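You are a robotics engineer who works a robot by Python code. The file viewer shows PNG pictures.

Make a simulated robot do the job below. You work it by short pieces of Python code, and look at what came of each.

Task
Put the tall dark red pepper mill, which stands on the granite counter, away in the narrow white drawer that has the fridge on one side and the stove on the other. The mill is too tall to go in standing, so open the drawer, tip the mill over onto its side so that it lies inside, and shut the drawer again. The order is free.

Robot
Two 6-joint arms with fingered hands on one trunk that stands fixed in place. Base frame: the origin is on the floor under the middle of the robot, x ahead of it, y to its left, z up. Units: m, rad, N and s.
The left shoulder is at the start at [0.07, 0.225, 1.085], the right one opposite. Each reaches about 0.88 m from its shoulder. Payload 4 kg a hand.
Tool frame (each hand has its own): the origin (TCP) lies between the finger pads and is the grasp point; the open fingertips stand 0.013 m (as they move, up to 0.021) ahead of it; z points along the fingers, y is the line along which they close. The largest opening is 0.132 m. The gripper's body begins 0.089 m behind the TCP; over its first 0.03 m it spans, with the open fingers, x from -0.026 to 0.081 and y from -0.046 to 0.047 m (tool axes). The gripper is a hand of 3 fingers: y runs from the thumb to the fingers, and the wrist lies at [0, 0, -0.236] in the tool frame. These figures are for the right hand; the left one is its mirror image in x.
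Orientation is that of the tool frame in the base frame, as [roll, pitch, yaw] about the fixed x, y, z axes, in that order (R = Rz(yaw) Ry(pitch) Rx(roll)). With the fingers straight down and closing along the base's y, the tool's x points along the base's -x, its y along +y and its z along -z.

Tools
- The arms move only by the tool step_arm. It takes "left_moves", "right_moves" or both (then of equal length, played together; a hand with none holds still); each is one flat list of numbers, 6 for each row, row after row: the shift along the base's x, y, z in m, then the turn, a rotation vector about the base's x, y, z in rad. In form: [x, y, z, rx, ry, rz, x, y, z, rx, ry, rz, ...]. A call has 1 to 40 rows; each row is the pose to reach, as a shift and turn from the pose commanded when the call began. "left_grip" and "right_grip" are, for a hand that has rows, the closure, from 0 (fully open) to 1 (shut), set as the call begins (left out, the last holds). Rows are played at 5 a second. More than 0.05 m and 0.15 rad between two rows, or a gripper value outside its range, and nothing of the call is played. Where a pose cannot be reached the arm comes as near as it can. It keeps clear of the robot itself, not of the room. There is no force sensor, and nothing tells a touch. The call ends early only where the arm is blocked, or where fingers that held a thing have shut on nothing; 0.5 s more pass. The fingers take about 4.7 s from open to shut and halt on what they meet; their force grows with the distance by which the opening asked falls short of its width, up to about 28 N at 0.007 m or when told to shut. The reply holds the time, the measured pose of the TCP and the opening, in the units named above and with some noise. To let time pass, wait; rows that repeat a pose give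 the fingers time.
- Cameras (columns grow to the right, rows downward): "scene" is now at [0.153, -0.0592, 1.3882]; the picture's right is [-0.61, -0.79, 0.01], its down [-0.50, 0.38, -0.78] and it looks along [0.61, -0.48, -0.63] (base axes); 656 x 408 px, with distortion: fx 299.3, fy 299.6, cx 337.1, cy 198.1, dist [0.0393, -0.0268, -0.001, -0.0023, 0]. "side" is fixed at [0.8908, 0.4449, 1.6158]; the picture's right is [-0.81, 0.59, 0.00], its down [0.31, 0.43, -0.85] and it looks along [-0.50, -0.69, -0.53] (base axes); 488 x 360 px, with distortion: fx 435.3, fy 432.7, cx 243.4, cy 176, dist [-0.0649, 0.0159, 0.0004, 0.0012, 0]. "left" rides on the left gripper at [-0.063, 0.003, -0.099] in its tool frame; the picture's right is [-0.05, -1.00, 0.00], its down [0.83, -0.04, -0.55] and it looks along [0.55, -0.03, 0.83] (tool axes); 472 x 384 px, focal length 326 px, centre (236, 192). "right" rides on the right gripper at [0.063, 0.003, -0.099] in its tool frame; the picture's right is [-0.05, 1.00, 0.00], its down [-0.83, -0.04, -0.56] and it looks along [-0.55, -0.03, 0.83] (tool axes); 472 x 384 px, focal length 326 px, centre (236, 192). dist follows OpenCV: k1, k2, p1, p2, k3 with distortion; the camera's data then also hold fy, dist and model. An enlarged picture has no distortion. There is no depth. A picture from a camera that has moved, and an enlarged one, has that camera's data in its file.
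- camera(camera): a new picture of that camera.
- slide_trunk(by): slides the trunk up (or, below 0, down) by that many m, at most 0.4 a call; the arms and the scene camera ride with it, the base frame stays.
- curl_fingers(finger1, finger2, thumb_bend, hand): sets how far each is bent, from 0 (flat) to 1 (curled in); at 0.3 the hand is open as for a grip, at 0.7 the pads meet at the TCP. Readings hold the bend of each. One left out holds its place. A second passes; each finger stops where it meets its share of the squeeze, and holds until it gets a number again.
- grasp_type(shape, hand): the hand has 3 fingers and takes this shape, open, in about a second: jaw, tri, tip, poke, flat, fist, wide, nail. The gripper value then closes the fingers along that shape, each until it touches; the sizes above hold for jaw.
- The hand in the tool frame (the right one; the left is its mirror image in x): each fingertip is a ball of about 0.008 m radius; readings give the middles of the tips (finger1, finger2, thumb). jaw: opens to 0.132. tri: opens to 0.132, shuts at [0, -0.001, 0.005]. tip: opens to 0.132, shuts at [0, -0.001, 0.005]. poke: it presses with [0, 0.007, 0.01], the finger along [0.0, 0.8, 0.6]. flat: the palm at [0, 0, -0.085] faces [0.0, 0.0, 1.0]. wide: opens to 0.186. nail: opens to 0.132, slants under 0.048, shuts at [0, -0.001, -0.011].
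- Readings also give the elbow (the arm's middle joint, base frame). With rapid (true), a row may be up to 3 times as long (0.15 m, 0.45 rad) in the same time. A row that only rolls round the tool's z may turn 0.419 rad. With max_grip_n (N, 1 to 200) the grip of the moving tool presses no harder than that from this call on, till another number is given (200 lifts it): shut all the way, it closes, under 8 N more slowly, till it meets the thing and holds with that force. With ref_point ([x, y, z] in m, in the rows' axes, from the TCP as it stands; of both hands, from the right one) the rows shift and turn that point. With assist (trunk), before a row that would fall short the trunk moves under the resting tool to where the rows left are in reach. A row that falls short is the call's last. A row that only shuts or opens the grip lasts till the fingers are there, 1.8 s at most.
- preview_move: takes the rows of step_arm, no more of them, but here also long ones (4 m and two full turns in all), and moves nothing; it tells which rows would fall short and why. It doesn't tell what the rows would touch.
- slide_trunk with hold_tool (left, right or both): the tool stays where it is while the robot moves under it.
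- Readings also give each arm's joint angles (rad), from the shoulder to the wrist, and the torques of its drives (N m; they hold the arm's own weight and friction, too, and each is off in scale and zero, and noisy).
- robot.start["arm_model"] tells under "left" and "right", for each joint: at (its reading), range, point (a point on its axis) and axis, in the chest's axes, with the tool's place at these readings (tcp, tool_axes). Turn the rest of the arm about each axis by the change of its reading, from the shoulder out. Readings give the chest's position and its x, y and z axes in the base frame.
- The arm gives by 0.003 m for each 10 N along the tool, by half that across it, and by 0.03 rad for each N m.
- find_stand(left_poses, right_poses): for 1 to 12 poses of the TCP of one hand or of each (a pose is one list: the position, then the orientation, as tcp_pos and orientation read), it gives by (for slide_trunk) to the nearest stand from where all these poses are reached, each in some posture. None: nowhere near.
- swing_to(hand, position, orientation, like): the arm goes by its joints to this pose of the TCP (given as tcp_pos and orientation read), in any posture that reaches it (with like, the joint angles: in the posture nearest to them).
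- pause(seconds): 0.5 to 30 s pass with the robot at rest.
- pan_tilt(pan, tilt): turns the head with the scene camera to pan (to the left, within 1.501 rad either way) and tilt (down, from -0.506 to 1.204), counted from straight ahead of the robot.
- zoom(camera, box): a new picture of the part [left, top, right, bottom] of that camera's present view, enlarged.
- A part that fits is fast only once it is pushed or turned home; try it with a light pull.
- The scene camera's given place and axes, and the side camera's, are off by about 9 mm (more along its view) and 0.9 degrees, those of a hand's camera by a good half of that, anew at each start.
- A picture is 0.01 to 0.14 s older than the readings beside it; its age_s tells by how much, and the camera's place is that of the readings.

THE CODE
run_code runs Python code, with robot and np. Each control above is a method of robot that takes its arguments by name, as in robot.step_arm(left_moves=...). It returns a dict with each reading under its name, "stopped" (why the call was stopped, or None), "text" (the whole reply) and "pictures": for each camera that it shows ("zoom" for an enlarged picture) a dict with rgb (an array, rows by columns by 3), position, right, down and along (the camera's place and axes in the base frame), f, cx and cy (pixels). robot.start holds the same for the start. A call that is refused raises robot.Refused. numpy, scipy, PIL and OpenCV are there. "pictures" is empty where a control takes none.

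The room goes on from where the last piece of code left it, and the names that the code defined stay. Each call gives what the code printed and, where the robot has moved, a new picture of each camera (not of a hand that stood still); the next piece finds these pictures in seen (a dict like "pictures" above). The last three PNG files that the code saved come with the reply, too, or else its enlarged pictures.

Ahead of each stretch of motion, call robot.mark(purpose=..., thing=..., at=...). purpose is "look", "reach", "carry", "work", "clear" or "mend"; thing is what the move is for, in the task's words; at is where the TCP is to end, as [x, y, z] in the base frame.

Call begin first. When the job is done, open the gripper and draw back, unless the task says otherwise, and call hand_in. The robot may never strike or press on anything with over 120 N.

Request:
begin()

```text
The code runs in /workdir/runs/start0.
time_s: 0.0
left_tcp_pos: [0.5482, 0.2247, 1.1565]
left_orientation: [3.141, -0.003, -3.141]
left_width: 0.1317
left_shape: jaw
left_bend: [0.3, 0.3, 0.3]
left_fingertips: [[-0.011, 0.074, 0.0044], [0.012, 0.0739, 0.0047], [-0.0002, -0.075, 0.0038]]
left_joint angles: [2.812, 0.0, 0.0, 1.264, 0.0, -1.531, 1.571]
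left_joint torques: [12.56, -0.75, 0.35, -5.43, -0.09, 0.02, 0.02]
left_elbow: [0.2052, 0.2246, 1.3837]
right_tcp_pos: [0.4358, -0.4547, 1.2504]
right_orientation: [-3.139, -0.051, -3.137]
right_width: 0.132
right_shape: jaw
right_bend: [0.3, 0.3, 0.3]
right_fingertips: [[0.0114, 0.0742, 0.0055], [-0.0121, 0.0735, 0.005], [-0.0002, -0.0755, 0.0037]]
right_joint angles: [3.0, 0.469, 0.0, 1.04, -0.504, -1.932, -1.822]
right_joint torques: [36.2, -10.47, 0.16, -6.65, 0.04, 0.06, 0.19]
right_elbow: [0.1435, -0.372, 1.366]
trunk travel left (down, up): [-0.618, 0.222]
chest position: [0.0207, -0.0004, 1.0845]
chest axes: [[0.9998, -0.0003, -0.019], [0.0003, 1.0, 0.0], [0.019, 0.0, 0.9998]]
head pan, tilt: [-0.661, 0.668]
at 0 s; pictures: scene, right, left, side
```

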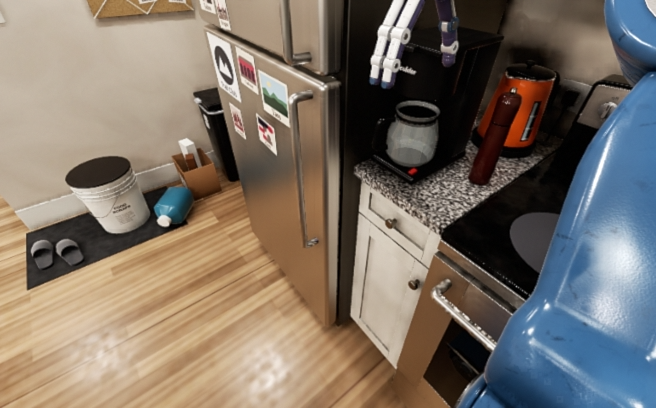

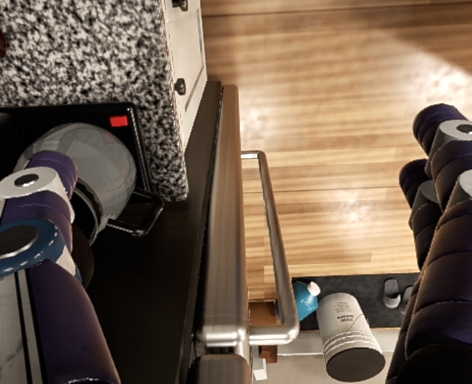

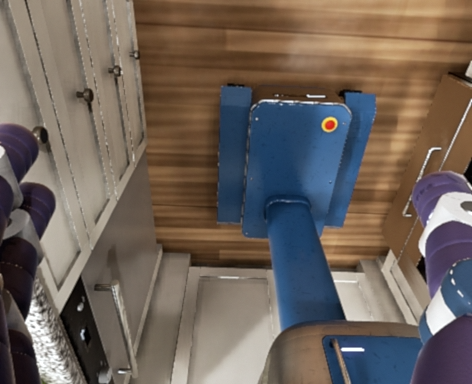

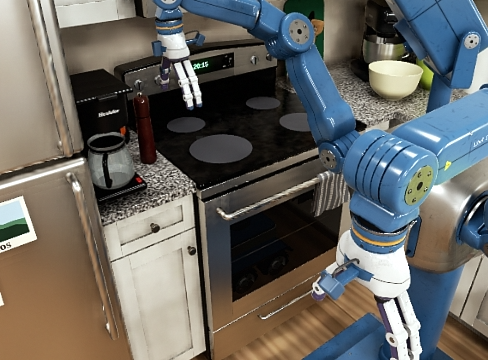

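```python
import json
s=robot.start
for k,v in s.items():
    if k!='pictures' and k!='text': print(k, v)
for k,p in s['pictures'].items():
    print(k,{a:(b if a!='rgb' else b.shape) for a,b in p.items()})
from PIL import Image
z1=robot.zoom(camera='scene',box=[330,50,570,300])
z2=robot.zoom(camera='side',box=[70,60,250,280])
for n,z in (('z1',z1),('z2',z2)):
    p=z['pictures']['zoom']; print({a:(b if a!='rgb' else b.shape) for a,b in p.items()})
    Image.fromarray(p['rgb']).save(n+'.png')
```

```text
stopped None
time_s 0.0
left_tcp_pos [0.5482, 0.2247, 1.1565]
left_orientation [3.141, -0.003, -3.141]
left_width 0.1317
left_shape jaw
left_bend [0.3, 0.3, 0.3]
left_fingertips [[-0.011, 0.074, 0.0044], [0.012, 0.0739, 0.0047], [-0.0002, -0.075, 0.0038]]
left_joint angles [2.812, 0.0, 0.0, 1.264, 0.0, -1.531, 1.571]
left_joint torques [12.56, -0.75, 0.35, -5.43, -0.09, 0.02, 0.02]
left_elbow [0.2052, 0.2246, 1.3837]
right_tcp_pos [0.4358, -0.4547, 1.2504]
right_orientation [-3.139, -0.051, -3.137]
right_width 0.132
right_shape jaw
right_bend [0.3, 0.3, 0.3]
right_fingertips [[0.0114, 0.0742, 0.0055], [-0.0121, 0.0735, 0.005], [-0.0002, -0.0755, 0.0037]]
right_joint angles [3.0, 0.469, 0.0, 1.04, -0.504, -1.932, -1.822]
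right_joint torques [36.2, -10.47, 0.16, -6.65, 0.04, 0.06, 0.19]
right_elbow [0.1435, -0.372, 1.366]
trunk travel left (down, up) [-0.618, 0.222]
chest position [0.0207, -0.0004, 1.0845]
chest axes [[0.9998, -0.0003, -0.019], [0.0003, 1.0, 0.0], [0.019, 0.0, 0.9998]]
head pan, tilt [-0.661, 0.668]
arm_model {'left': {'at': [2.8126, 0.00052, 0.0, 1.26414, -0.00052, -1.53083, 1.57097], 'range': [[-1.15192, 2.96706], [-0.40143, 2.56563], [0.0, 0.0], [0.03491, 2.51327], [-2.86234, 2.86234], [-2.00713, 2.00713], [-3.00197, 3.00197]], 'point': [[0.0493, 0.155, 0.0014], [0.0493, 0.225, 0.0014], [0.0789, 0.2251, 0.0935], [0.1763, 0.2252, 0.2994], [0.278, 0.2252, 0.3291], [0.4939, 0.2252, 0.3283], [0.4959, 0.2252, 0.2734]], 'axis': [[0.0, -1.0, 0.0], [-0.9523, 0.0, 0.3051], [0.0, 0.0, 0.0], [-0.0002, 1.0, -0.0005], [-1.0, -0.0002, 0.0033], [0.0002, -1.0, 0.0], [-0.0366, 0.0, 0.9993]], 'slides': [False, False, False, False, False, False, False], 'tcp': [0.5025, 0.2252, 0.0922], 'tool_axes': [[-0.9993, -0.0003, -0.0366], [-0.0003, 1.0, 0.0], [0.0366, 0.0, -0.9993]]}, 'right': {'at': [3.00092, 0.46862, 0.0, 1.04022, -0.5037, -1.9326, -1.82282], 'range': [[-1.15192, 2.96706], [-0.40143, 2.56563], [0.0, 0.0], [0.03491, 2.51327], [-2.86234, 2.86234], [-2.00713, 2.00713], [-3.00197, 3.00197]], 'point': [[0.0493, -0.155, 0.0014], [0.0493, -0.225, 0.0014], [0.0598, -0.2687, 0.0871], [0.114, -0.3707, 0.2834], [0.1943, -0.4056, 0.343], [0.3909, -0.4549, 0.4172], [0.3902, -0.4551, 0.3622]], 'axis': [[0.0, -1.0, 0.0], [0.9926, 0.0, -0.1213], [0.0, 0.0, 0.0], [0.0548, 0.8922, 0.4483], [0.9109, -0.2286, 0.3435], [-0.2454, -0.9694, 0.0056], [-0.0122, -0.0027, -0.9999]], 'slides': [False, False, False, False, False, False, False], 'tcp': [0.388, -0.4556, 0.1809], 'tool_axes': [[-0.9999, -0.004,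 0.0122], [-0.004, 1.0, -0.0026], [-0.0122, -0.0027, -0.9999]]}}
scene {'position': array([ 0.153 , -0.0592,  1.3882]), 'right': array([-0.6144, -0.7889,  0.0117]), 'down': array([-0.5033,  0.3805, -0.7758]), 'along': array([ 0.6076, -0.4825, -0.6308]), 'f': 299.3, 'cx': 337.1, 'cy': 198.1, 'fy': 299.6, 'dist': array([ 0.0393, -0.0268, -0.001 , -0.0023,  0.    ]), 'model': 'radial', 'age_s': 0.109, 'rgb': (408, 656, 3)}
right {'position': array([ 0.3788, -0.4529,  1.3516]), 'right': array([ 0.0472,  0.9988, -0.0046]), 'down': array([ 0.8574, -0.0382,  0.5132]), 'along': array([ 0.5124, -0.0282, -0.8583]), 'f': 326.4, 'cx': 236.0, 'cy': 192.0, 'age_s': 0.107, 'rgb': (384, 472, 3)}
left {'position': array([0.6106, 0.2308, 1.2555]), 'right': array([ 5.200e-02, -9.987e-01, -1.000e-04]), 'down': array([-0.8297, -0.0433,  0.5564]), 'along': array([-0.5557, -0.0288, -0.8309]), 'f': 326.4, 'cx': 236.0, 'cy': 192.0, 'age_s': 0.132, 'rgb': (384, 472, 3)}
side {'position': array([0.8908, 0.4449, 1.6158]), 'right': array([-0.8094,  0.5873,  0.    ]), 'down': array([ 0.3106,  0.428 , -0.8487]), 'along': array([-0.4985, -0.6869, -0.5288]), 'f': 435.3, 'cx': 243.4, 'cy': 176.0, 'fy': 432.7, 'dist': array([-0.0649,  0.0159,  0.0004,  0.0012,  0.    ]), 'model': 'radial', 'age_s': 0.107, 'rgb': (360, 488, 3)}
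{'position': array([ 0.153 , -0.0592,  1.3882]), 'right': array([-0.6144, -0.7889,  0.0117]), 'down': array([-0.5033,  0.3805, -0.7758]), 'along': array([ 0.6076, -0.4825, -0.6308]), 'f': 496.7, 'cx': 142.1, 'cy': 243.2, 'age_s': 0.109, 'rgb': (412, 656, 3)}
{'position': array([0.8908, 0.4449, 1.6158]), 'right': array([-0.8094,  0.5873,  0.    ]), 'down': array([ 0.3106,  0.428 , -0.8487]), 'along': array([-0.4985, -0.6869, -0.5288]), 'f': 696.7, 'cx': 379.7, 'cy': 189.7, 'age_s': 0.107, 'rgb': (360, 488, 3)}
at 0 s; pictures: z1.png, z2.png
```

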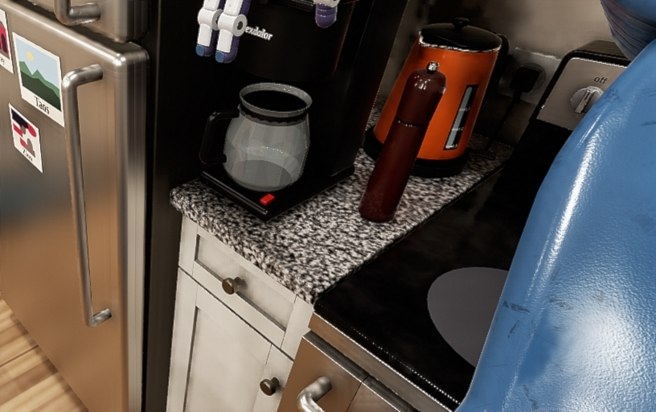

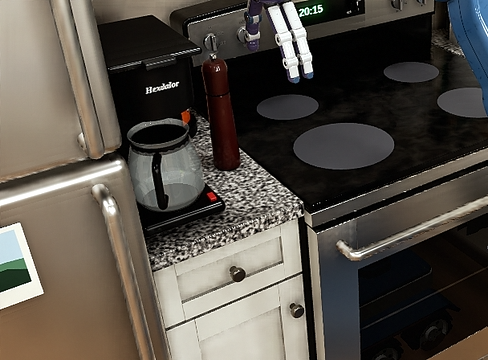

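```python
import cv2
def ray(p,u,v):
    fx=p['f']; fy=p.get('fy',fx)
    if 'dist' in p and p['dist'] is not None:
        K=np.array([[fx,0,p['cx']],[0,fy,p['cy']],[0,0,1.]])
        x,y=cv2.undistortPoints(np.array([[[u,v]]],float),K,np.array(p['dist'],float))[0,0]
    else: x=(u-p['cx'])/fx; y=(v-p['cy'])/fy
    d=np.array(p['right'])*x+np.array(p['down'])*y+np.array(p['along'])
    return np.array(p['position'],float),d/np.linalg.norm(d)
def proj(p,P):
    q=np.array(P,float)-p['position']
    c=np.array([q@p['right'],q@p['down'],q@p['along']])
    fx=p['f']; fy=p.get('fy',fx)
    if 'dist' in p:
        K=np.array([[fx,0,p['cx']],[0,fy,p['cy']],[0,0,1.]])
        return cv2.projectPoints(c.reshape(1,3),np.zeros(3),np.zeros(3),K,np.array(p['dist'],float))[0].ravel()
    return np.array([p['cx']+fx*c[0]/c[2],p['cy']+fy*c[1]/c[2]])
def tri(*rays):
    A=np.zeros((3,3));b=np.zeros(3)
    for o,d in rays:
        M=np.eye(3)-np.outer(d,d);A+=M;b+=M@o
    P=np.linalg.solve(A,b)
    return P,[float(np.linalg.norm(np.cross(P-o,d))) for o,d in rays]
def onplane(r,ax,val):
    o,d=r; t=(val-o[ax])/d[ax]; return o+t*d
def zoom(cam,box,name):
    p=robot.zoom(camera=cam,box=box)['pictures']['zoom']
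    Image.fromarray(p['rgb']).save(name+'.png'); return p
np.set_printoptions(precision=4,suppress=True)
a1=zoom('scene',[340,150,470,300],'a1')
a2=zoom('side',[95,170,215,280],'a2')
a3=zoom('right',[110,0,270,130],'a3')
```

```text
at 0 s; pictures: a1.png, a2.png, a3.png
```

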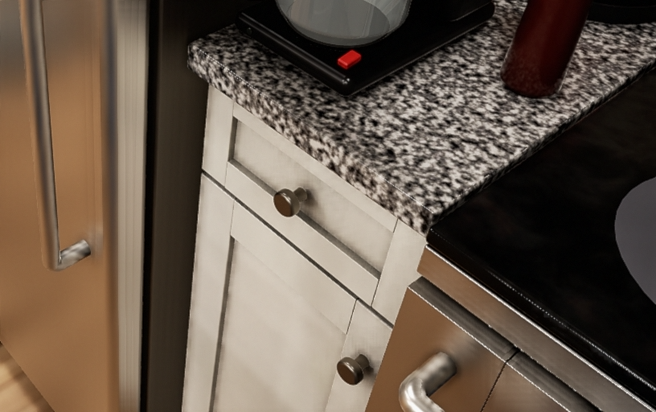

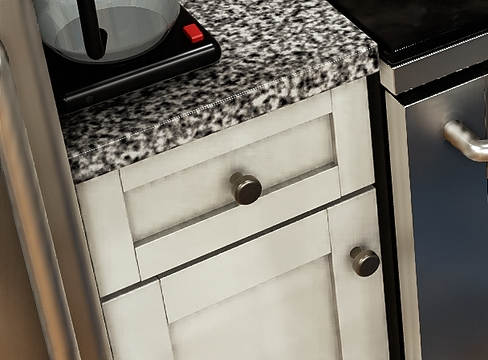

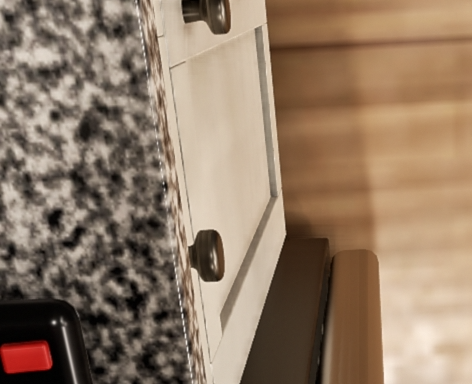

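```python
for n,pa,pb,pc in [('knob',(284,203),(248,191),(221,255)),('doorknob',(348,371),(367,264),(228,7)),('switch',(349,58),(193,32),(25,355))]:
    r1,r2,r3=ray(a1,*pa),ray(a2,*pb),ray(a3,*pc)
    print(n,tri(r1,r2,r3)); print('   ',tri(r1,r2),tri(r1,r3),tri(r2,r3))
b1=zoom('scene',[440,70,560,200],'b1')
b2=zoom('side',[100,75,200,175],'b2')
b3=zoom('right',[0,0,220,220],'b3')
```

```text
knob (array([ 0.5115, -0.5359,  0.8097]), [0.018911061953187636, 0.014204832427243632, 0.014552756176088427])
    (array([ 0.5171, -0.5195,  0.8222]), [0.013070479357216284, 0.013070479357216523]) (array([ 0.5059, -0.5328,  0.8337]), [0.013805313192452, 0.013805313192451998]) (array([ 0.5028, -0.5468,  0.7845]), [0.0025915870257902417, 0.002591587025790076])
doorknob (array([ 0.3963, -0.5376,  0.6591]), [0.019195826385373125, 0.015076606653449067, 0.015414430212545967])
    (array([ 0.4042, -0.5211,  0.6734]), [0.013657592458733056, 0.013657592458733152]) (array([ 0.3943, -0.5341,  0.6897]), [0.013605804106922565, 0.013605804106922598]) (array([ 0.3822, -0.5493,  0.6279]), [0.0013745086556224727, 0.0013745086556224326])
switch (array([ 0.5161, -0.5999,  0.9541]), [0.01823418066516321, 0.014910573906693597, 0.01419751980122129])
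    (array([ 0.5211, -0.582 ,  0.9637]), [0.013073772585010152, 0.013073772585010232]) (array([ 0.5089, -0.5929,  0.9766]), [0.01310765075153723, 0.013107650751537208]) (array([ 0.5089, -0.615 ,  0.9301]), [0.004108720262614868, 0.004108720262614606])
at 0 s; pictures: b1.png, b2.png, b3.png
```

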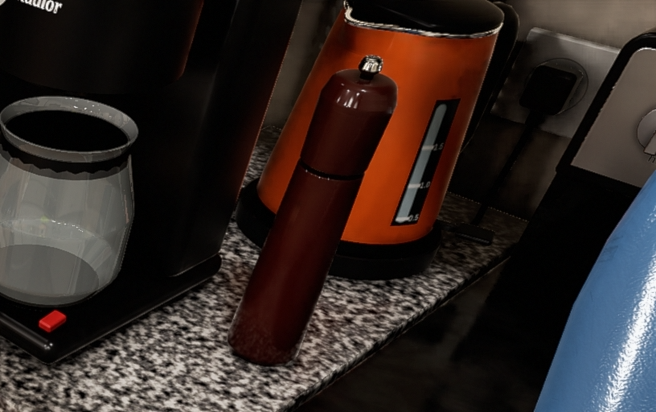

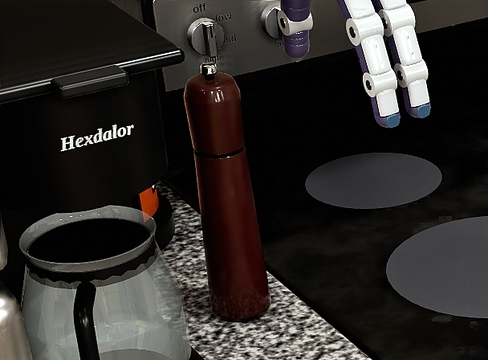

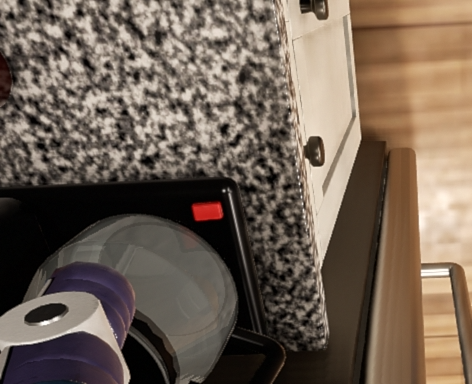

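```python
from scipy.spatial.transform import Rotation as Rot
def Rof(o): return Rot.from_euler('xyz',o).as_matrix()
def tips(r,h): 
    return np.array(r[h+'_tcp_pos'])+np.array(r[h+'_fingertips'])@Rof(r[h+'_orientation']).T
tr=tips(s,'right'); tl=tips(s,'left')
print(tr,tl)
c1=zoom('scene',[355,20,475,100],'c1')
c2=zoom('side',[145,55,225,115],'c2')
c3=zoom('side',[368,270,488,360],'c3')
print([proj(c1,t) for t in tr]);print([proj(c2,t) for t in tr]);print([proj(c3,t) for t in tl])
print([proj(s['pictures']['right'],t) for t in tr])
```

```text
[[ 0.4238 -0.3806  1.2453]
 [ 0.4473 -0.3812  1.2446]
 [ 0.4362 -0.5302  1.2469]] [[0.5591 0.2987 1.1521]
 [0.5361 0.2986 1.1519]
 [0.5484 0.1497 1.1527]]
[array([249.3454, 355.2275]), array([186.2795, 332.7323]), array([550.7536, 239.7435])]
[array([315.398 , 248.6258]), array([262.2704, 263.1536]), array([110.8814, 146.2602])]
[array([119.5696, 373.9324]), array([164.8396, 335.5255]), array([-192.2979,   66.7038])]
[array([453.6662, 137.4826]), array([432.9775, 194.7786]), array([ 37.0491, 187.7087])]
at 0 s; pictures: c1.png, c2.png, c3.png
```

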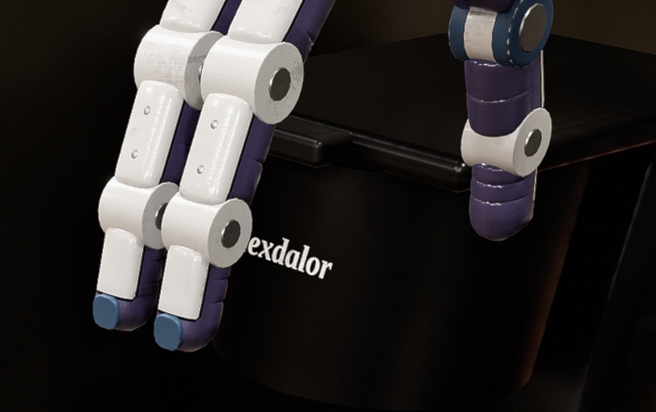

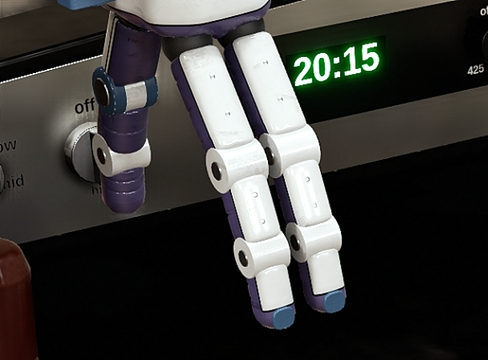

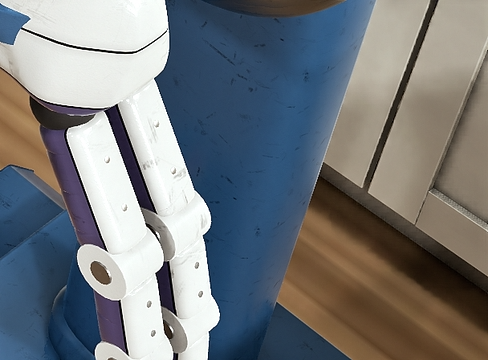

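```python
d1=zoom('right',[372,80,472,230],'d1')
d2=zoom('right',[0,130,120,240],'d2')
d3=zoom('right',[150,130,400,384],'d3')
print([proj(d1,t) for t in tr]);print([proj(d2,t) for t in tr]); print(c1['f'],c2['f'],d1['f'],d2['f'])
```

```text
[array([425.1028, 147.116 ]), array([372.1325, 293.8142]), array([-641.585 ,  275.7129])]
[array([1583.7978,   26.0733]), array([1511.5713,  226.1004]), array([129.3395, 201.4187])]
1565.6 2547.3 835.7 1139.5
at 0 s; pictures: d1.png, d2.png, d3.png
```

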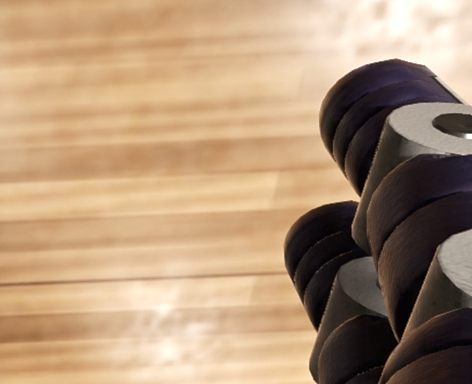

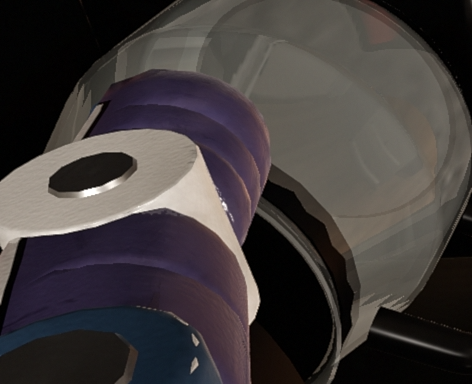

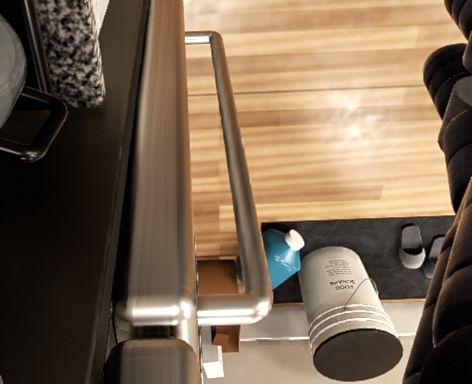

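```python
e1=zoom('scene',[10,130,240,300],'e1')
e2=zoom('right',[235,260,435,384],'e2')
e3=zoom('scene',[250,30,400,340],'e3')
```

```text
at 0 s; pictures: e1.png, e2.png, e3.png
```

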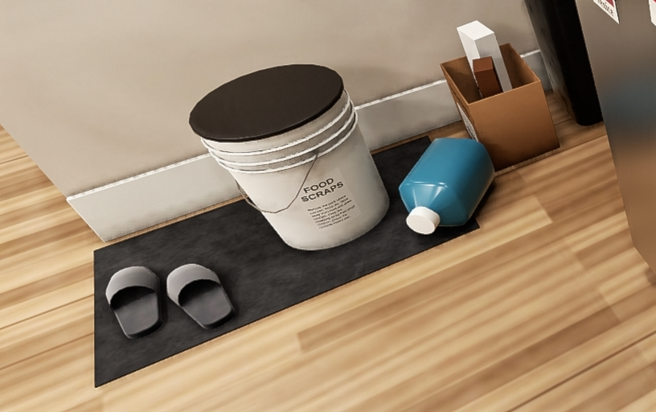

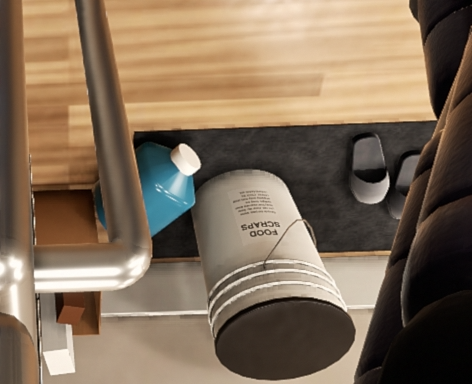

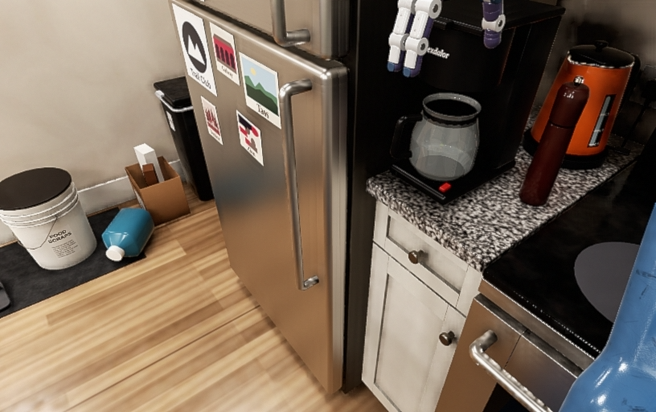

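```python
from scipy.optimize import least_squares
def corr(p,c):
    # c: 3 transl (camera axes), 3 rot (camera axes)
    M=np.array([p['right'],p['down'],p['along']]).T
    U,_,Vt=np.linalg.svd(M);M=U@Vt
    q=dict(p); q['position']=np.array(p['position'])+M@c[:3]
    M2=M@Rot.from_rotvec(c[3:]).as_matrix()
    q['right'],q['down'],q['along']=M2.T
    return q
obs=[ # name, cam, pic, uv, sigma px
('mat','scene',e1,(480,227),1.5),('mat','right',e2,(135,132),1.5),
('cap','scene',e1,(421,223),1.5),('cap','right',e2,(189,158),1.5),
('lid','scene',e1,(267,102),2.5),('lid','right',e2,(285,338),2.5),
('plank','scene',e1,(298,340),3),('plank','right',e2,(323,84),3),
('wbox','scene',e1,(475,30),2),('wbox','right',e2,(62,362),2),
('knob','scene',a1,(284,203),2),('knob','side',a2,(248,191),2),('knob','right',a3,(219,255),3),
('dknob','scene',a1,(348,371),2),('dknob','side',a2,(367,264),2),('dknob','right',a3,(226,10),4),
('sw','scene',a1,(349,58),2),('sw','side',a2,(193,32),2),('sw','right',a3,(25,357),3),
('nut','scene',b1,(371,63),3),('nut','side',b2,(209,68),3),
('s1','scene',a1,(371,306),2),('s1','side',a2,(341,197),2),
('s2','scene',a1,(224,186),2),('s2','side',a2,(141,282),2),
('p1','scene',a1,(393,232),2),('p1','side',a2,(332,112),2),
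('p2','scene',a1,(380,278),2),('p2','side',a2,(338,165),2),
('p3','scene',a1,(233,115),2),('p3','side',a2,(124,191),2),
('p4','scene',a1,(228,160),2),('p4','side',a2,(135,247),2),
('p5','scene',a1,(230,234),2),('p5','side',a2,(168,323),2),
]
known=[(tr[0],'scene',c1,(188,323),6),(tr[1],'scene',c1,(126,303),6),(tr[2],'scene',c1,(500,210),6),
(tr[0],'side',c2,(325,294),6),(tr[1],'side',c2,(272,308),6),(tr[2],'side',c2,(123,191),6)]
names=sorted(set(o[0] for o in obs))
P0={n:tri(*[ray(o[2],*o[3]) for o in obs if o[0]==n])[0] for n in names}
cams=['scene','side','right']
sig={'scene':np.array([.006,.006,.01,.011,.011,.011]),'side':np.array([.006,.006,.01,.011,.011,.011]),'right':np.array([.0035,.0035,.006,.0065,.0065,.0065])}
def unpack(x):
    C={c:x[6*i:6*i+6] for i,c in enumerate(cams)}
    P={n:x[18+3*i:21+3*i] for i,n in enumerate(names)}
    return C,P,x[-2],x[-1]
def res(x):
    C,P,psi,y0=unpack(x);r=[]
    for c in cams: r+=list(C[c]/sig[c])
    for n,c,p,uv,sg in obs: r+=list((proj(corr(p,C[c]),P[n])-uv)/sg)
    for X,c,p,uv,sg in known: r+=list((proj(corr(p,C[c]),X)-uv)/sg)
    r.append((P['mat'][2]-0.004)/0.004); r.append(P['plank'][2]/0.002)
    for n in ['s1','s2','p1','p2','p3','p4','p5']: r.append((P[n][1]-y0-psi*(P[n][0]-0.5))/0.001)
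    for a,b in [('s1','s2'),('p1','p3'),('p2','p4')]: r.append((P[a][2]-P[b][2])/0.001)
    for a,b in [('s1','p1'),('s2','p3'),('p5','p3')]: r.append((P[a][0]-P[b][0])/0.001)
    return np.array(r)
x0=np.concatenate([np.zeros(18)]+[P0[n] for n in names]+[[0,-0.56]])
sol=least_squares(res,x0,x_scale=0.01)
C,P,psi,y0=unpack(sol.x)
print(sol.cost,psi,y0)
for c in cams: print(c,C[c])
for n in names: print(n,P[n])
print(np.round(sol.fun,1))
```

```text
40.571708740781474 -0.009912893249430428 -0.5737724867301567
scene [ 0.0108  0.0013  0.0039 -0.0123  0.0123  0.003 ]
side [ 0.002  -0.0043 -0.0021  0.0109 -0.0076  0.0133]
right [-0.0017  0.0028 -0.0042 -0.013   0.0001  0.0036]
cap [ 1.8219 -0.0855  0.0765]
dknob [ 0.3927 -0.5486  0.6631]
knob [ 0.5073 -0.5473  0.8135]
lid [2.0831 0.0883 0.3705]
mat [ 1.8051 -0.2042  0.0041]
nut [ 0.4107 -0.7615  1.1574]
p1 [ 0.4018 -0.5727  0.8449]
p2 [ 0.4014 -0.5729  0.7808]
p3 [ 0.6083 -0.5748  0.8451]
p4 [ 0.6126 -0.5749  0.7808]
p5 [ 0.6047 -0.575   0.6767]
plank [1.6817 0.2353 0.    ]
s1 [ 0.4017 -0.5728  0.7398]
s2 [ 0.6101 -0.5748  0.7399]
sw [ 0.5118 -0.6116  0.9573]
wbox [ 2.1559 -0.4096  0.3667]
[ 1.8  0.2  0.4 -1.1  1.1  0.3  0.3 -0.7 -0.2  1.  -0.7  1.2 -0.5  0.8
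 -0.7 -2.   0.   0.6 -0.1 -0.  -0.1 -0.1 -0.  -0.  -0.  -0.   0.3  0.6
  0.1  0.5  0.5  0.9  0.2  1.  -0.2 -0.3 -0.1 -0.2 -0.1  0.1  0.2 -0.1
 -0.2  0.2 -0.3 -0.1 -0.   0.  -0.2 -0.4  0.1  0.1  0.1 -0.   0.   0.1
 -0.1  0.1 -0.  -0.2 -0.3 -0.1  0.1 -0.2  1.3  1.1  1.8 -1.   0.  -0.
 -0.  -0.5 -0.4  0.3 -0.1 -0.5  1.5  0.8  1.9 -0.4  0.1  0.1 -0.   0.1
 -2.3 -2.2 -3.8  2.3  0.4  0.   0.3 -0.4 -0.  -0.3  0.  -0.1  0.1  0.1
 -0.3  0.4  0.   0.  -0.   0.1  0.1 -0.1  0.1 -0.  -0.2 -0.1 -0.2 -0.1
 -0.1  1.8 -3.6]
at 0 s; pictures: none, as the robot has not moved
```

```python
A1,A2,A3=corr(a1,C['scene']),corr(a2,C['side']),corr(a3,C['right'])
B1,B2,B3=corr(b1,C['scene']),corr(b2,C['side']),corr(b3,C['right'])
Z1,Z2=corr(z1['pictures']['zoom'],C['scene']),corr(z2['pictures']['zoom'],C['side'])
SC,SD,SR=[corr(s['pictures'][k],C[k]) for k in cams]
D3=corr(d3,C['right']);E3=corr(e3,C['scene'])
print('counter corner stove side',tri(ray(A1,427,212),ray(A2,377,48)))
print('drawer front edges',onplane(ray(A1,202,168),1,-0.575),onplane(ray(A2,375,184),1,-0.573))
print('counter corner fridge', onplane(ray(A1,188,46),2,0.92), onplane(ray(B3,322,349),2,0.92))
# mill silhouette
def axis_dist(r,xy):
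    o,d=r; n=np.array([d[1],-d[0]]);n/=np.linalg.norm(n)
    t=((np.array(xy)-o[:2])@d[:2])/(d[:2]@d[:2])
    return round(float((o[:2]-xy)@n),4), round(float(o[2]+t*d[2]),4)
mxy=P['nut'][:2]
for uv in [(211,300),(270,295),(205,240),(261,235),(194,155),(246,150),(184,100),(241,95),(210,75),(209,62)]:
    print('side',uv,axis_dist(ray(B2,*uv),mxy))
for uv in [(228,338),(298,355),(262,255),(327,272),(300,162),(364,178),(320,95),(396,110),(372,55)]:
    print('scene',uv,axis_dist(ray(B1,*uv),mxy))
print('mill base front',onplane(ray(B1,260,365),2,0.92),onplane(ray(B2,242,322),2,0.92),onplane(ray(B3,11,78),2,0.92))
print('coffee base',onplane(ray(B1,52,364),2,0.92),onplane(ray(B1,221,270),2,0.92),onplane(ray(B3,234,178),2,0.945),onplane(ray(B3,0,187),2,0.945))
print('coffee top front corner',tri(ray(corr(c1,C['scene']),465,172),ray(B2,182,52)))
print('kettle lid',onplane(ray(Z1,460,24),2,1.13),'kettle base',onplane(ray(B1,365,280),2,0.92),onplane(ray(B1,432,258),2,0.92))
print('oven handle bend',tri(ray(Z1,305,400),ray(Z2,355,256)))
print('fridge handle top bend',tri(ray(Z1,70,82),ray(D3,258,308),ray(Z2,108,205)))
print('fridge handle low bend',tri(ray(Z1,90,321),ray(D3,216,38)))
print('fridge handle root',tri(ray(Z1,98,72),ray(D3,198,310),ray(Z2,99,191)))
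print('fridge door corner',tri(ray(Z1,148,55),ray(D3,120,318),ray(Z2,125,160)))
```

```text
counter corner stove side (array([ 0.3638, -0.5418,  0.9189]), [0.000735444124440153, 0.0007354441244402913])
drawer front edges [ 0.6521 -0.575   0.7405] [ 0.3624 -0.573   0.7372]
counter corner fridge [ 0.6568 -0.5449  0.92  ] [ 0.6583 -0.5521  0.92  ]
side (211, 300) (-0.0287, 0.9344)
side (270, 295) (0.0252, 0.9315)
side (205, 240) (-0.0256, 0.9961)
side (261, 235) (0.0244, 0.9941)
side (194, 155) (-0.0236, 1.0792)
side (246, 150) (0.0215, 1.0784)
side (184, 100) (-0.0248, 1.1307)
side (241, 95) (0.0236, 1.1298)
side (210, 75) (-0.0, 1.1505)
side (209, 62) (0.0007, 1.1621)
scene (228, 338) (-0.0251, 0.9227)
scene (298, 355) (0.0291, 0.9267)
scene (262, 255) (-0.0225, 1.0032)
scene (327, 272) (0.0249, 1.0036)
scene (300, 162) (-0.0201, 1.0817)
scene (364, 178) (0.0233, 1.0808)
scene (320, 95) (-0.023, 1.131)
scene (396, 110) (0.0252, 1.1312)
scene (372, 55) (-0.0012, 1.1628)
mill base front [ 0.3981 -0.7434  0.92  ] [ 0.4231 -0.7403  0.92  ] [ 0.4209 -0.741   0.92  ]
coffee base [ 0.5018 -0.6094  0.92  ] [ 0.5015 -0.8466  0.92  ] [ 0.492  -0.5907  0.945 ] [ 0.4901 -0.7635  0.945 ]
coffee top front corner (array([ 0.4947, -0.5965,  1.2361]), [0.0006224460473386779, 0.0006224460473382802])
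kettle lid [ 0.5163 -1.0873  1.13  ] kettle base [ 0.4109 -0.9382  0.92  ] [ 0.3915 -1.0283  0.92  ]
oven handle bend (array([ 0.2973, -0.4746,  0.8083]), [0.0024587321433295144, 0.0024587321433296194])
fridge handle top bend (array([ 0.7254, -0.4104,  1.119 ]), [0.0019490529969549513, 0.002054483058699544, 0.0038093832596319604])
fridge handle low bend (array([ 0.7233, -0.4108,  0.6288]), [0.00046101099412147007, 0.0004610109941215709])
fridge handle root (array([ 0.7244, -0.4563,  1.1204]), [0.0011936560887870135, 0.0023277309081063853, 0.0016738146011116945])
fridge door corner (array([ 0.6761, -0.5041,  1.1454]), [0.003337098459544085, 0.00945810624926838, 0.012567109852854412])
at 0 s; pictures: none, as the robot has not moved
```

```python
AM=s['arm_model']
def chest(r): return np.array(r['chest position']),np.array(r['chest axes']).T
CH=chest(s)
def fk(q,h='right',ch=None,pts=False):
    ch=ch or CH
    m=AM[h];R=np.eye(3);t=np.zeros(3);J=[]
    for i in range(7):
        p=np.array(m['point'][i]);a=np.array(m['axis'][i])
        J.append(ch[0]+ch[1]@(R@p+t))
        if i==2: continue
        Ri=Rot.from_rotvec(a/np.linalg.norm(a)*(q[i]-m['at'][i])).as_matrix()
        t=t+R@(p-Ri@p);R=R@Ri
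    pos=ch[0]+ch[1]@(R@np.array(m['tcp'])+t);Ro=ch[1]@R@np.array(m['tool_axes']).T
    return (pos,Ro,np.array(J)) if pts else (pos,Ro)
for h in ('left','right'):
    p_,R_,J_=fk(s[h+'_joint angles'],h,pts=True)
    print(p_,s[h+'_tcp_pos'],Rot.from_matrix(R_).as_euler('xyz'),s[h+'_orientation'],J_[3],s[h+'_elbow']); print(J_)
```

```text
[0.525  0.2244 1.1669] [0.5482, 0.2247, 1.1565] [-3.1416  0.017   3.1415] [3.141, -0.003, -3.141] [0.2029 0.2246 1.3804] [0.2052, 0.2246, 1.3837]
[[0.0701 0.1546 1.085 ]
 [0.0701 0.2246 1.085 ]
 [0.1015 0.2246 1.1765]
 [0.2029 0.2246 1.3804]
 [0.3052 0.2245 1.4081]
 [0.521  0.2244 1.4031]
 [0.5219 0.2244 1.3482]]
[ 0.4122 -0.4563  1.2576] [0.4358, -0.4547, 1.2504] [-3.139  -0.0314 -3.139 ] [-3.139, -0.051, -3.137] [ 0.1402 -0.3712  1.3656] [0.1435, -0.372, 1.366]
[[ 0.07   -0.1554  1.085 ]
 [ 0.0699 -0.2254  1.085 ]
 [ 0.0821 -0.2692  1.1704]
 [ 0.1402 -0.3712  1.3656]
 [ 0.2216 -0.4062  1.4235]
 [ 0.4196 -0.4556  1.4938]
 [ 0.4179 -0.4558  1.4389]]
at 0 s; pictures: none, as the robot has not moved
```

```python
CH0=chest(s)
def chfix(r=None,dz=0):
    c=chest(r) if r is not None else CH0
    return (c[0]+c[1]@(CH0[0]-np.array([0,0,1.0847]))+c[1][:,2]*dz, c[1]@CH0[1])
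CH=chfix(s)
for h in ('left','right'):
    p_,R_=fk(s[h+'_joint angles'],h); print(p_,s[h+'_tcp_pos'],Rot.from_matrix(R_).as_euler('xyz'),s[h+'_orientation'])
RG=np.array(AM['right']['range']);idx=[0,1,3,4,5,6]
def ik(pos,R,q0,h='right',ch=None):
    def f(x):
        q=np.zeros(7);q[idx]=x;p,Rr=fk(q,h,ch)
        return np.r_[p-pos,0.3*Rot.from_matrix(Rr@R.T).as_rotvec()]
    x0=np.clip(np.array(q0)[idx],RG[idx,0]+1e-3,RG[idx,1]-1e-3)
    so=least_squares(f,x0,bounds=(RG[idx,0],RG[idx,1]),max_nfev=60)
    q=np.zeros(7);q[idx]=so.x
    return q,np.linalg.norm(so.fun)
def allik(pos,R,h='right',ch=None,n=14):
    out=[];rng=np.random.default_rng(0)
    for _ in range(n):
        q0=rng.uniform(RG[:,0],RG[:,1]);q,e=ik(np.array(pos),R,q0,h,ch)
        if e<1e-3 and not any(np.abs(q-o).max()<0.05 for o in out): out.append(q)
    return out
def frame(z,x):
    z=np.array(z,float);z/=np.linalg.norm(z);x=np.array(x,float);x-=z*(x@z);x/=np.linalg.norm(x)
    return np.array([x,np.cross(z,x),z]).T
def Rk(tilt,yaw=0):  # fingers toward -y, tipped down by tilt, turned toward +x by yaw; camera on top
    R=frame([0,-1,0],[0,0,1])
    return Rot.from_rotvec([0,0,np.radians(yaw)]).as_matrix()@Rot.from_rotvec([np.radians(tilt),0,0]).as_matrix()@R
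import time;t0=time.time()
for n,p_,R_ in [('knob15',(0.507,-0.56,0.813),Rk(15)),('knob30',(0.507,-0.56,0.813),Rk(30)),('pulled15',(0.507,-0.2,0.813),Rk(15)),('pulled30',(0.507,-0.2,0.813),Rk(30)),
  ('mill0',(0.411,-0.765,1.03),Rk(0)),('mill y20',(0.411,-0.765,1.03),Rk(0,20)),('lay',(0.507,-0.40,0.79),Rk(90))]:
    print(n,[np.round(q,2) for q in allik(p_,R_)])
print(time.time()-t0)
```

```text
[0.5472 0.2239 1.1567] [0.5482, 0.2247, 1.1565] [-3.1416 -0.002   3.1412] [3.141, -0.003, -3.141]
[ 0.436  -0.4569  1.2496] [0.4358, -0.4547, 1.2504] [-3.139  -0.0504 -3.1393] [-3.139, -0.051, -3.137]
knob15 [array([1.97, 0.33, 0.  , 1.65, 1.32, 1.35, 1.26]), array([ 1.97,  0.33,  0.  ,  1.65, -1.82, -1.35, -1.88])]
knob30 [array([2.14, 0.44, 0.  , 1.72, 1.36, 1.16, 1.12]), array([ 2.14,  0.44,  0.  ,  1.72, -1.79, -1.16, -2.02])]
pulled15 []
pulled30 []
mill0 []
mill y20 []
lay [array([2.43, 0.63, 0.  , 1.76, 2.38, 0.69, 0.17]), array([ 2.43,  0.63,  0.  ,  1.76, -0.76, -0.69, -2.97])]
2.401104688644409
at 0 s; pictures: none, as the robot has not moved
```

```python
for dz in (0.15,0.21):
    ch=chfix(s,dz);print('dz',dz)
    for n,p_,R_ in [('hold',s['right_tcp_pos'],Rof(s['right_orientation'])),('knob15',(0.507,-0.56,0.813),Rk(15)),('knob25',(0.507,-0.56,0.813),Rk(25)),('pulled10',(0.507,-0.2,0.813),Rk(10)),('pulled15',(0.507,-0.2,0.813),Rk(15)),('pulled25',(0.507,-0.2,0.813),Rk(25)),('pulled35',(0.507,-0.2,0.813),Rk(35)),
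      ('back15',(0.507,-0.16,0.823),Rk(15)),('back25',(0.507,-0.16,0.83),Rk(25)),('back35',(0.507,-0.17,0.84),Rk(35)),
      ('mill0',(0.411,-0.765,1.03),Rk(0)),('mill y10',(0.411,-0.765,1.03),Rk(0,10)),('mill lift',(0.411,-0.765,1.06),Rk(0,10)),('premill',(0.39,-0.62,1.04),Rk(0,10)),('above',(0.507,-0.40,1.0),Rk(90)),('lay',(0.507,-0.40,0.79),Rk(90))]:
        print('  ',n,[np.round(q,2) for q in allik(p_,R_,ch=ch)])
```

```text
dz 0.15
   hold []
   knob15 [array([1.5 , 0.23, 0.  , 1.23, 1.42, 1.24, 1.32]), array([ 1.5 ,  0.23,  0.  ,  1.23, -1.73, -1.24, -1.83])]
   knob25 [array([1.62, 0.29, 0.  , 1.35, 1.4 , 1.09, 1.3 ]), array([ 1.62,  0.29,  0.  ,  1.35, -1.74, -1.09, -1.84])]
   pulled10 []
   pulled15 []
   pulled25 []
   pulled35 []
   back15 []
   back25 []
   back35 []
   mill0 [array([ 2.2 ,  1.13,  0.  ,  1.62, -2.7 , -1.62, -2.16]), array([2.2 , 1.13, 0.  , 1.63, 0.44, 1.62, 0.99])]
   mill y10 []
   mill lift []
   premill [array([ 2.73,  1.98,  0.  ,  2.14, -0.51,  1.92,  0.17]), array([ 2.29,  1.16,  0.  ,  2.14, -2.84, -2.01, -2.1 ]), array([2.29, 1.16, 0.  , 2.14, 0.3 , 2.01, 1.04]), array([ 2.73,  1.98,  0.  ,  2.14,  2.64, -1.92, -2.98])]
   above [array([2.59, 0.66, 0.  , 1.78, 2.38, 0.84, 0.17]), array([ 2.59,  0.66,  0.  ,  1.78, -0.76, -0.84, -2.97])]
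   lay [array([1.98, 0.52, 0.  , 1.57, 2.62, 0.38, 0.  ])]
dz 0.21
   hold []
   knob15 [array([1.27, 0.2 , 0.  , 0.94, 1.49, 1.2 , 1.25]), array([ 1.27,  0.2 ,  0.  ,  0.94, -1.65, -1.2 , -1.89])]
   knob25 [array([1.41, 0.25, 0.  , 1.12, 1.47, 1.04, 1.27]), array([ 1.41,  0.25,  0.  ,  1.12, -1.67, -1.04, -1.87])]
   pulled10 []
   pulled15 []
   pulled25 []
   pulled35 []
   back15 []
   back25 []
   back35 []
   mill0 [array([1.88, 0.93, 0.  , 1.49, 0.64, 1.51, 1.23]), array([ 1.88,  0.93,  0.  ,  1.49, -2.5 , -1.51, -1.91])]
   mill y10 [array([1.98, 1.1 , 0.  , 1.6 , 0.31, 1.53, 1.2 ]), array([ 2.82,  2.04,  0.  ,  1.6 , -0.53,  1.43,  0.33]), array([ 1.98,  1.1 ,  0.  ,  1.6 , -2.84, -1.53, -1.95]), array([ 2.82,  2.04,  0.  ,  1.6 ,  2.62, -1.43, -2.81])]
   mill lift [array([2.2 , 1.27, 0.  , 1.67, 0.15, 1.57, 0.99]), array([ 2.72,  1.87,  0.  ,  1.67, -0.37,  1.51,  0.41]), array([ 2.72,  1.87,  0.  ,  1.67,  2.77, -1.51, -2.73])]
   premill [array([1.97, 0.85, 0.  , 2.01, 0.59, 1.88, 1.43]), array([ 2.78,  2.29,  0.  ,  2.01, -0.78,  1.72,  0.07]), array([ 1.97,  0.85,  0.  ,  2.01, -2.55, -1.88, -1.71])]
   above [array([2.44, 0.65, 0.  , 1.77, 2.36, 0.7 , 0.19]), array([ 2.44,  0.65,  0.  ,  1.77, -0.78, -0.7 , -2.95])]
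   lay [array([ 1.78,  0.46,  0.  ,  1.44,  2.86,  0.32, -0.18]), array([ 1.78,  0.46,  0.  ,  1.44, -0.27, -0.32,  2.95])]
at 0 s; pictures: none, as the robot has not moved
```

```python
for dz in (0.17,0.19,0.21):
    ch=chfix(s,dz);row=[]
    for tilt in (15,20,25,30,45,60):
        q=np.array([1.41,0.25,0,1.12,-1.67,-1.04,-1.87]);ym=None
        for y in list(np.arange(-0.56,-0.26,0.05))+list(np.arange(-0.26,-0.1,0.005)):
            q2,e=ik(np.array([0.507,y,0.812]),Rk(tilt),q,ch=ch)
            if e>5e-4: break
            q=q2;ym=y
        print(dz,tilt,round(ym,3),np.round(q,2))
for dz in (0.0,0.1,0.19):
    ch=chfix(s,dz)
    for yaw in (0,-15,-25):
      for lean in (0,10):
        R_=Rot.from_rotvec([0,0,np.radians(yaw)]).as_matrix()@Rot.from_rotvec([0,-np.radians(lean),0]).as_matrix()@Rk(90)
        o=[]
        for z in (0.96,0.79):
            q,e=ik(np.array([0.507,-0.40,z]),R_,[2.2,0.6,0,1.7,-0.8,-0.6,-2.7],ch=ch);o.append((np.round(q,2),round(e,4)))
        print(dz,yaw,lean,o)
```

```text
0.17 15 -0.245 [ 1.34 -0.4   0.    0.93 -1.15 -1.56 -1.91]
0.17 20 -0.255 [ 1.44 -0.4   0.    1.07 -1.11 -1.42 -1.89]
0.17 25 -0.255 [ 1.52 -0.4   0.    1.17 -1.07 -1.31 -1.88]
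0.17 30 -0.255 [ 1.59 -0.4   0.    1.26 -1.03 -1.19 -1.88]
0.17 45 -0.24 [ 1.76 -0.4   0.    1.45 -0.91 -0.87 -1.95]
0.17 60 -0.21 [ 1.89 -0.39  0.    1.57 -0.71 -0.59 -2.12]
0.19 15 -0.23 [ 1.22 -0.4   0.    0.75 -1.19 -1.62 -1.96]
0.19 20 -0.24 [ 1.34 -0.4   0.    0.93 -1.13 -1.48 -1.91]
0.19 25 -0.245 [ 1.43 -0.4   0.    1.06 -1.08 -1.35 -1.89]
0.19 30 -0.245 [ 1.51 -0.4   0.    1.16 -1.04 -1.23 -1.89]
0.19 45 -0.235 [ 1.7  -0.4   0.    1.38 -0.93 -0.89 -1.93]
0.19 60 -0.2 [ 1.82 -0.4   0.    1.51 -0.73 -0.61 -2.09]
0.21 15 -0.215 [ 1.06 -0.4   0.    0.49 -1.25 -1.69 -2.06]
0.21 20 -0.225 [ 1.22 -0.4   0.    0.76 -1.15 -1.53 -1.96]
0.21 25 -0.23 [ 1.33 -0.4   0.    0.92 -1.1  -1.4  -1.92]
0.21 30 -0.235 [ 1.43 -0.4   0.    1.05 -1.06 -1.27 -1.9 ]
0.21 45 -0.225 [ 1.62 -0.4   0.    1.3  -0.94 -0.92 -1.92]
0.21 60 -0.195 [ 1.76 -0.39  0.    1.45 -0.76 -0.63 -2.06]
0.0 0 0 [(array([ 2.82,  0.61,  0.  ,  1.75, -0.67, -1.07, -3.  ]), np.float64(0.009)), (array([ 2.43,  0.63,  0.  ,  1.76, -0.76, -0.69, -2.97]), np.float64(0.0))]
0.0 0 10 [(array([ 2.94,  0.74,  0.  ,  1.87, -0.86, -0.96, -2.9 ]), np.float64(0.0)), (array([ 2.53,  0.79,  0.  ,  1.91, -1.15, -0.57, -2.69]), np.float64(0.0))]
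0.0 -15 0 [(array([ 2.79,  0.6 ,  0.  ,  1.71, -0.64, -1.09, -2.79]), np.float64(0.0)), (array([ 2.43,  0.63,  0.  ,  1.76, -0.76, -0.69, -2.71]), np.float64(0.0))]
0.0 -15 10 [(array([ 2.93,  0.7 ,  0.  ,  1.88, -0.88, -0.95, -2.6 ]), np.float64(0.0)), (array([ 2.52,  0.75,  0.  ,  1.92, -1.2 , -0.57, -2.35]), np.float64(0.0))]
0.0 -25 0 [(array([ 2.79,  0.6 ,  0.  ,  1.71, -0.64, -1.09, -2.62]), np.float64(0.0)), (array([ 2.43,  0.63,  0.  ,  1.76, -0.76, -0.69, -2.53]), np.float64(0.0))]
0.0 -25 10 [(array([ 2.91,  0.67,  0.  ,  1.89, -0.88, -0.95, -2.42]), np.float64(0.0)), (array([ 2.51,  0.71,  0.  ,  1.93, -1.21, -0.57, -2.15]), np.float64(0.0))]
0.1 0 0 [(array([ 2.61,  0.65,  0.  ,  1.78, -0.75, -0.86, -2.98]), np.float64(0.0)), (array([ 2.14,  0.57,  0.  ,  1.67, -0.69, -0.46, -3.  ]), np.float64(0.003))]
0.1 0 10 [(array([ 2.74,  0.82,  0.  ,  1.94, -1.08, -0.76, -2.75]), np.float64(0.0)), (array([ 2.2 ,  0.68,  0.  ,  1.81, -1.2 , -0.29, -2.59]), np.float64(0.0))]
0.1 -15 0 [(array([ 2.61,  0.65,  0.  ,  1.78, -0.75, -0.86, -2.71]), np.float64(0.0)), (array([ 2.13,  0.57,  0.  ,  1.66, -0.66, -0.47, -2.78]), np.float64(0.0))]
0.1 -15 10 [(array([ 2.73,  0.78,  0.  ,  1.95, -1.1 , -0.75, -2.44]), np.float64(0.0)), (array([ 2.19,  0.64,  0.  ,  1.82, -1.32, -0.3 , -2.18]), np.float64(0.0))]
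0.1 -25 0 [(array([ 2.61,  0.65,  0.  ,  1.78, -0.75, -0.86, -2.54]), np.float64(0.0)), (array([ 2.13,  0.57,  0.  ,  1.66, -0.66, -0.47, -2.6 ]), np.float64(0.0))]
0.1 -25 10 [(array([ 2.71,  0.74,  0.  ,  1.95, -1.1 , -0.74, -2.25]), np.float64(0.0)), (array([ 2.19,  0.61,  0.  ,  1.82, -1.35, -0.32, -1.95]), np.float64(0.0))]
0.19 0 0 [(array([ 2.38,  0.64,  0.  ,  1.76, -0.77, -0.65, -2.96]), np.float64(0.0)), (array([ 1.87,  0.47,  0.  ,  1.56, -0.61, -0.27, -3.  ]), np.float64(0.0161))]
0.19 0 10 [(array([ 2.48,  0.79,  0.  ,  1.91, -1.2 , -0.52, -2.65]), np.float64(0.0)), (array([ 1.89,  0.55,  0.  ,  1.64, -1.03, -0.07, -2.66]), np.float64(0.0))]
0.19 -15 0 [(array([ 2.38,  0.64,  0.  ,  1.76, -0.77, -0.65, -2.7 ]), np.float64(0.0)), (array([ 1.85,  0.48,  0.  ,  1.49, -0.36, -0.33, -3.  ]), np.float64(0.0))]
0.19 -15 10 [(array([ 2.46,  0.74,  0.  ,  1.92, -1.25, -0.52, -2.3 ]), np.float64(0.0)), (array([ 1.89,  0.52,  0.  ,  1.65, -1.48, -0.1 , -1.93]), np.float64(0.0))]
0.19 -25 0 [(array([ 2.38,  0.63,  0.  ,  1.76, -0.77, -0.65, -2.52]), np.float64(0.0)), (array([ 1.85,  0.48,  0.  ,  1.49, -0.36, -0.33, -2.82]), np.float64(0.0))]
0.19 -25 10 [(array([ 2.45,  0.71,  0.  ,  1.93, -1.26, -0.52, -2.09]), np.float64(0.0)), (array([ 1.88,  0.5 ,  0.  ,  1.65, -1.54, -0.13, -1.67]), np.float64(0.0))]
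at 0 s; pictures: none, as the robot has not moved
```

```python
for dz in (0.17,0.19,0.21):
    ch=chfix(s,dz)
    for yaw in (-6,-12):
      for tilt in (20,25,30):
        q=np.array([1.41,0.25,0,1.12,-1.67,-1.04,-1.87]);ym=None
        for y in list(np.arange(-0.56,-0.26,0.05))+list(np.arange(-0.26,-0.1,0.005)):
            q2,e=ik(np.array([0.507,y,0.812]),Rk(tilt,yaw),q,ch=ch)
            if e>5e-4: break
            q=q2;ym=y
        print(dz,yaw,tilt,round(ym,3),np.round(q,2))
print(robot.find_stand(right_poses=[[0.507,-0.56,0.812]+list(Rot.from_matrix(Rk(25,-8)).as_euler('xyz')),[0.507,-0.215,0.812]+list(Rot.from_matrix(Rk(25,-8)).as_euler('xyz')),[0.411,-0.765,1.03]+list(Rot.from_matrix(Rk(0.5,3)).as_euler('xyz')),[0.507,-0.40,0.79]+list(Rot.from_matrix(Rk(90,-20)).as_euler('xyz'))])['text'])
```

```text
0.17 -6 20 -0.235 [ 1.37 -0.4   0.    0.88 -1.02 -1.54 -1.96]
0.17 -6 25 -0.24 [ 1.46 -0.4   0.    1.02 -0.97 -1.41 -1.93]
0.17 -6 30 -0.24 [ 1.54 -0.4   0.    1.12 -0.93 -1.29 -1.93]
0.17 -12 20 -0.21 [ 1.25 -0.4   0.    0.61 -0.97 -1.7  -2.04]
0.17 -12 25 -0.215 [ 1.38 -0.4   0.    0.8  -0.89 -1.55 -1.99]
0.17 -12 30 -0.22 [ 1.48 -0.4   0.    0.96 -0.84 -1.4  -1.97]
0.19 -6 20 -0.22 [ 1.25 -0.4   0.    0.7  -1.06 -1.6  -2.  ]
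0.19 -6 25 -0.225 [ 1.36 -0.4   0.    0.88 -0.99 -1.46 -1.96]
0.19 -6 30 -0.23 [ 1.46 -0.4   0.    1.02 -0.94 -1.32 -1.94]
0.19 -12 20 -0.205 [ 1.05 -0.38  0.    0.28 -1.07 -1.78 -2.14]
0.19 -12 25 -0.205 [ 1.26 -0.4   0.    0.63 -0.93 -1.6  -2.02]
0.19 -12 30 -0.21 [ 1.39 -0.4   0.    0.83 -0.86 -1.45 -1.98]
0.21 -6 20 -0.2 [ 1.02 -0.4   0.    0.33 -1.14 -1.72 -2.13]
0.21 -6 25 -0.21 [ 1.24 -0.4   0.    0.69 -1.02 -1.53 -2.  ]
0.21 -6 30 -0.215 [ 1.36 -0.4   0.    0.87 -0.96 -1.38 -1.96]
0.21 -12 20 -0.24 [ 1.02 -0.33  0.    0.29 -1.09 -1.72 -2.14]
0.21 -12 25 -0.195 [ 1.05 -0.39  0.    0.29 -1.02 -1.71 -2.13]
0.21 -12 30 -0.195 [ 1.26 -0.4   0.    0.64 -0.89 -1.52 -2.01]
by: None
at 0 s; pictures: scene, side
```

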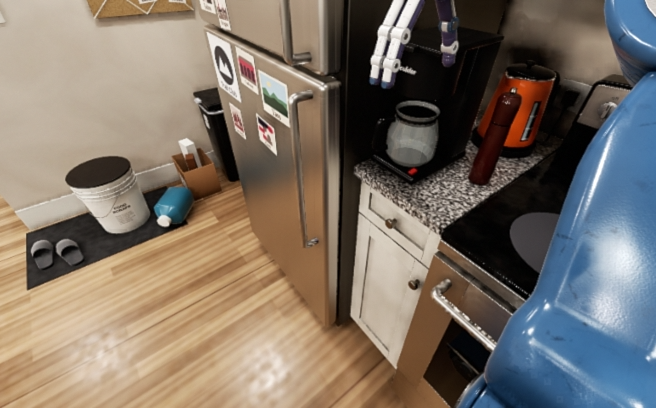

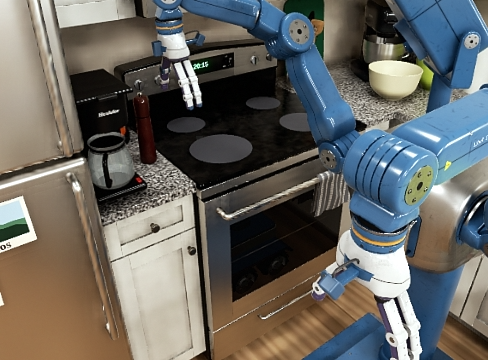

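```python
import warnings;warnings.filterwarnings('ignore')
def pose(p,R): return [float(v) for v in list(p)+list(Rot.from_matrix(R).as_euler('xyz'))]
def fs(*ps): return robot.find_stand(right_poses=[pose(*p) for p in ps])['text']
print('knob',fs(([0.507,-0.56,0.812],Rk(25,-8))))
for tilt,yaw in ((25,0),(25,-8),(25,-15),(30,-15),(45,-15)):
    print(tilt,yaw,[(y,fs(([0.507,y,0.812],Rk(tilt,yaw)))) for y in (-0.27,-0.25,-0.23,-0.215,-0.2)])
print('mill',fs(([0.411,-0.765,1.03],Rk(0.5,3))))
print('lay',fs(([0.507,-0.40,0.79],Rk(90,-20))))
```

```text
knob by: 0.0
25 0 [(-0.27, 'by: 0.2'), (-0.25, 'by: 0.2'), (-0.23, 'by: None'), (-0.215, 'by: None'), (-0.2, 'by: None')]
25 -8 [(-0.27, 'by: 0.1'), (-0.25, 'by: 0.1'), (-0.23, 'by: None'), (-0.215, 'by: None'), (-0.2, 'by: None')]
25 -15 [(-0.27, 'by: 0.1'), (-0.25, 'by: 0.1'), (-0.23, 'by: 0.1'), (-0.215, 'by: 0.1'), (-0.2, 'by: None')]
30 -15 [(-0.27, 'by: 0.1'), (-0.25, 'by: 0.1'), (-0.23, 'by: 0.1'), (-0.215, 'by: 0.1'), (-0.2, 'by: None')]
45 -15 [(-0.27, 'by: 0.1'), (-0.25, 'by: 0.1'), (-0.23, 'by: 0.1'), (-0.215, 'by: 0.2'), (-0.2, 'by: 0.2')]
mill by: 0.1
lay by: 0.0
at 0 s; pictures: scene, side
```

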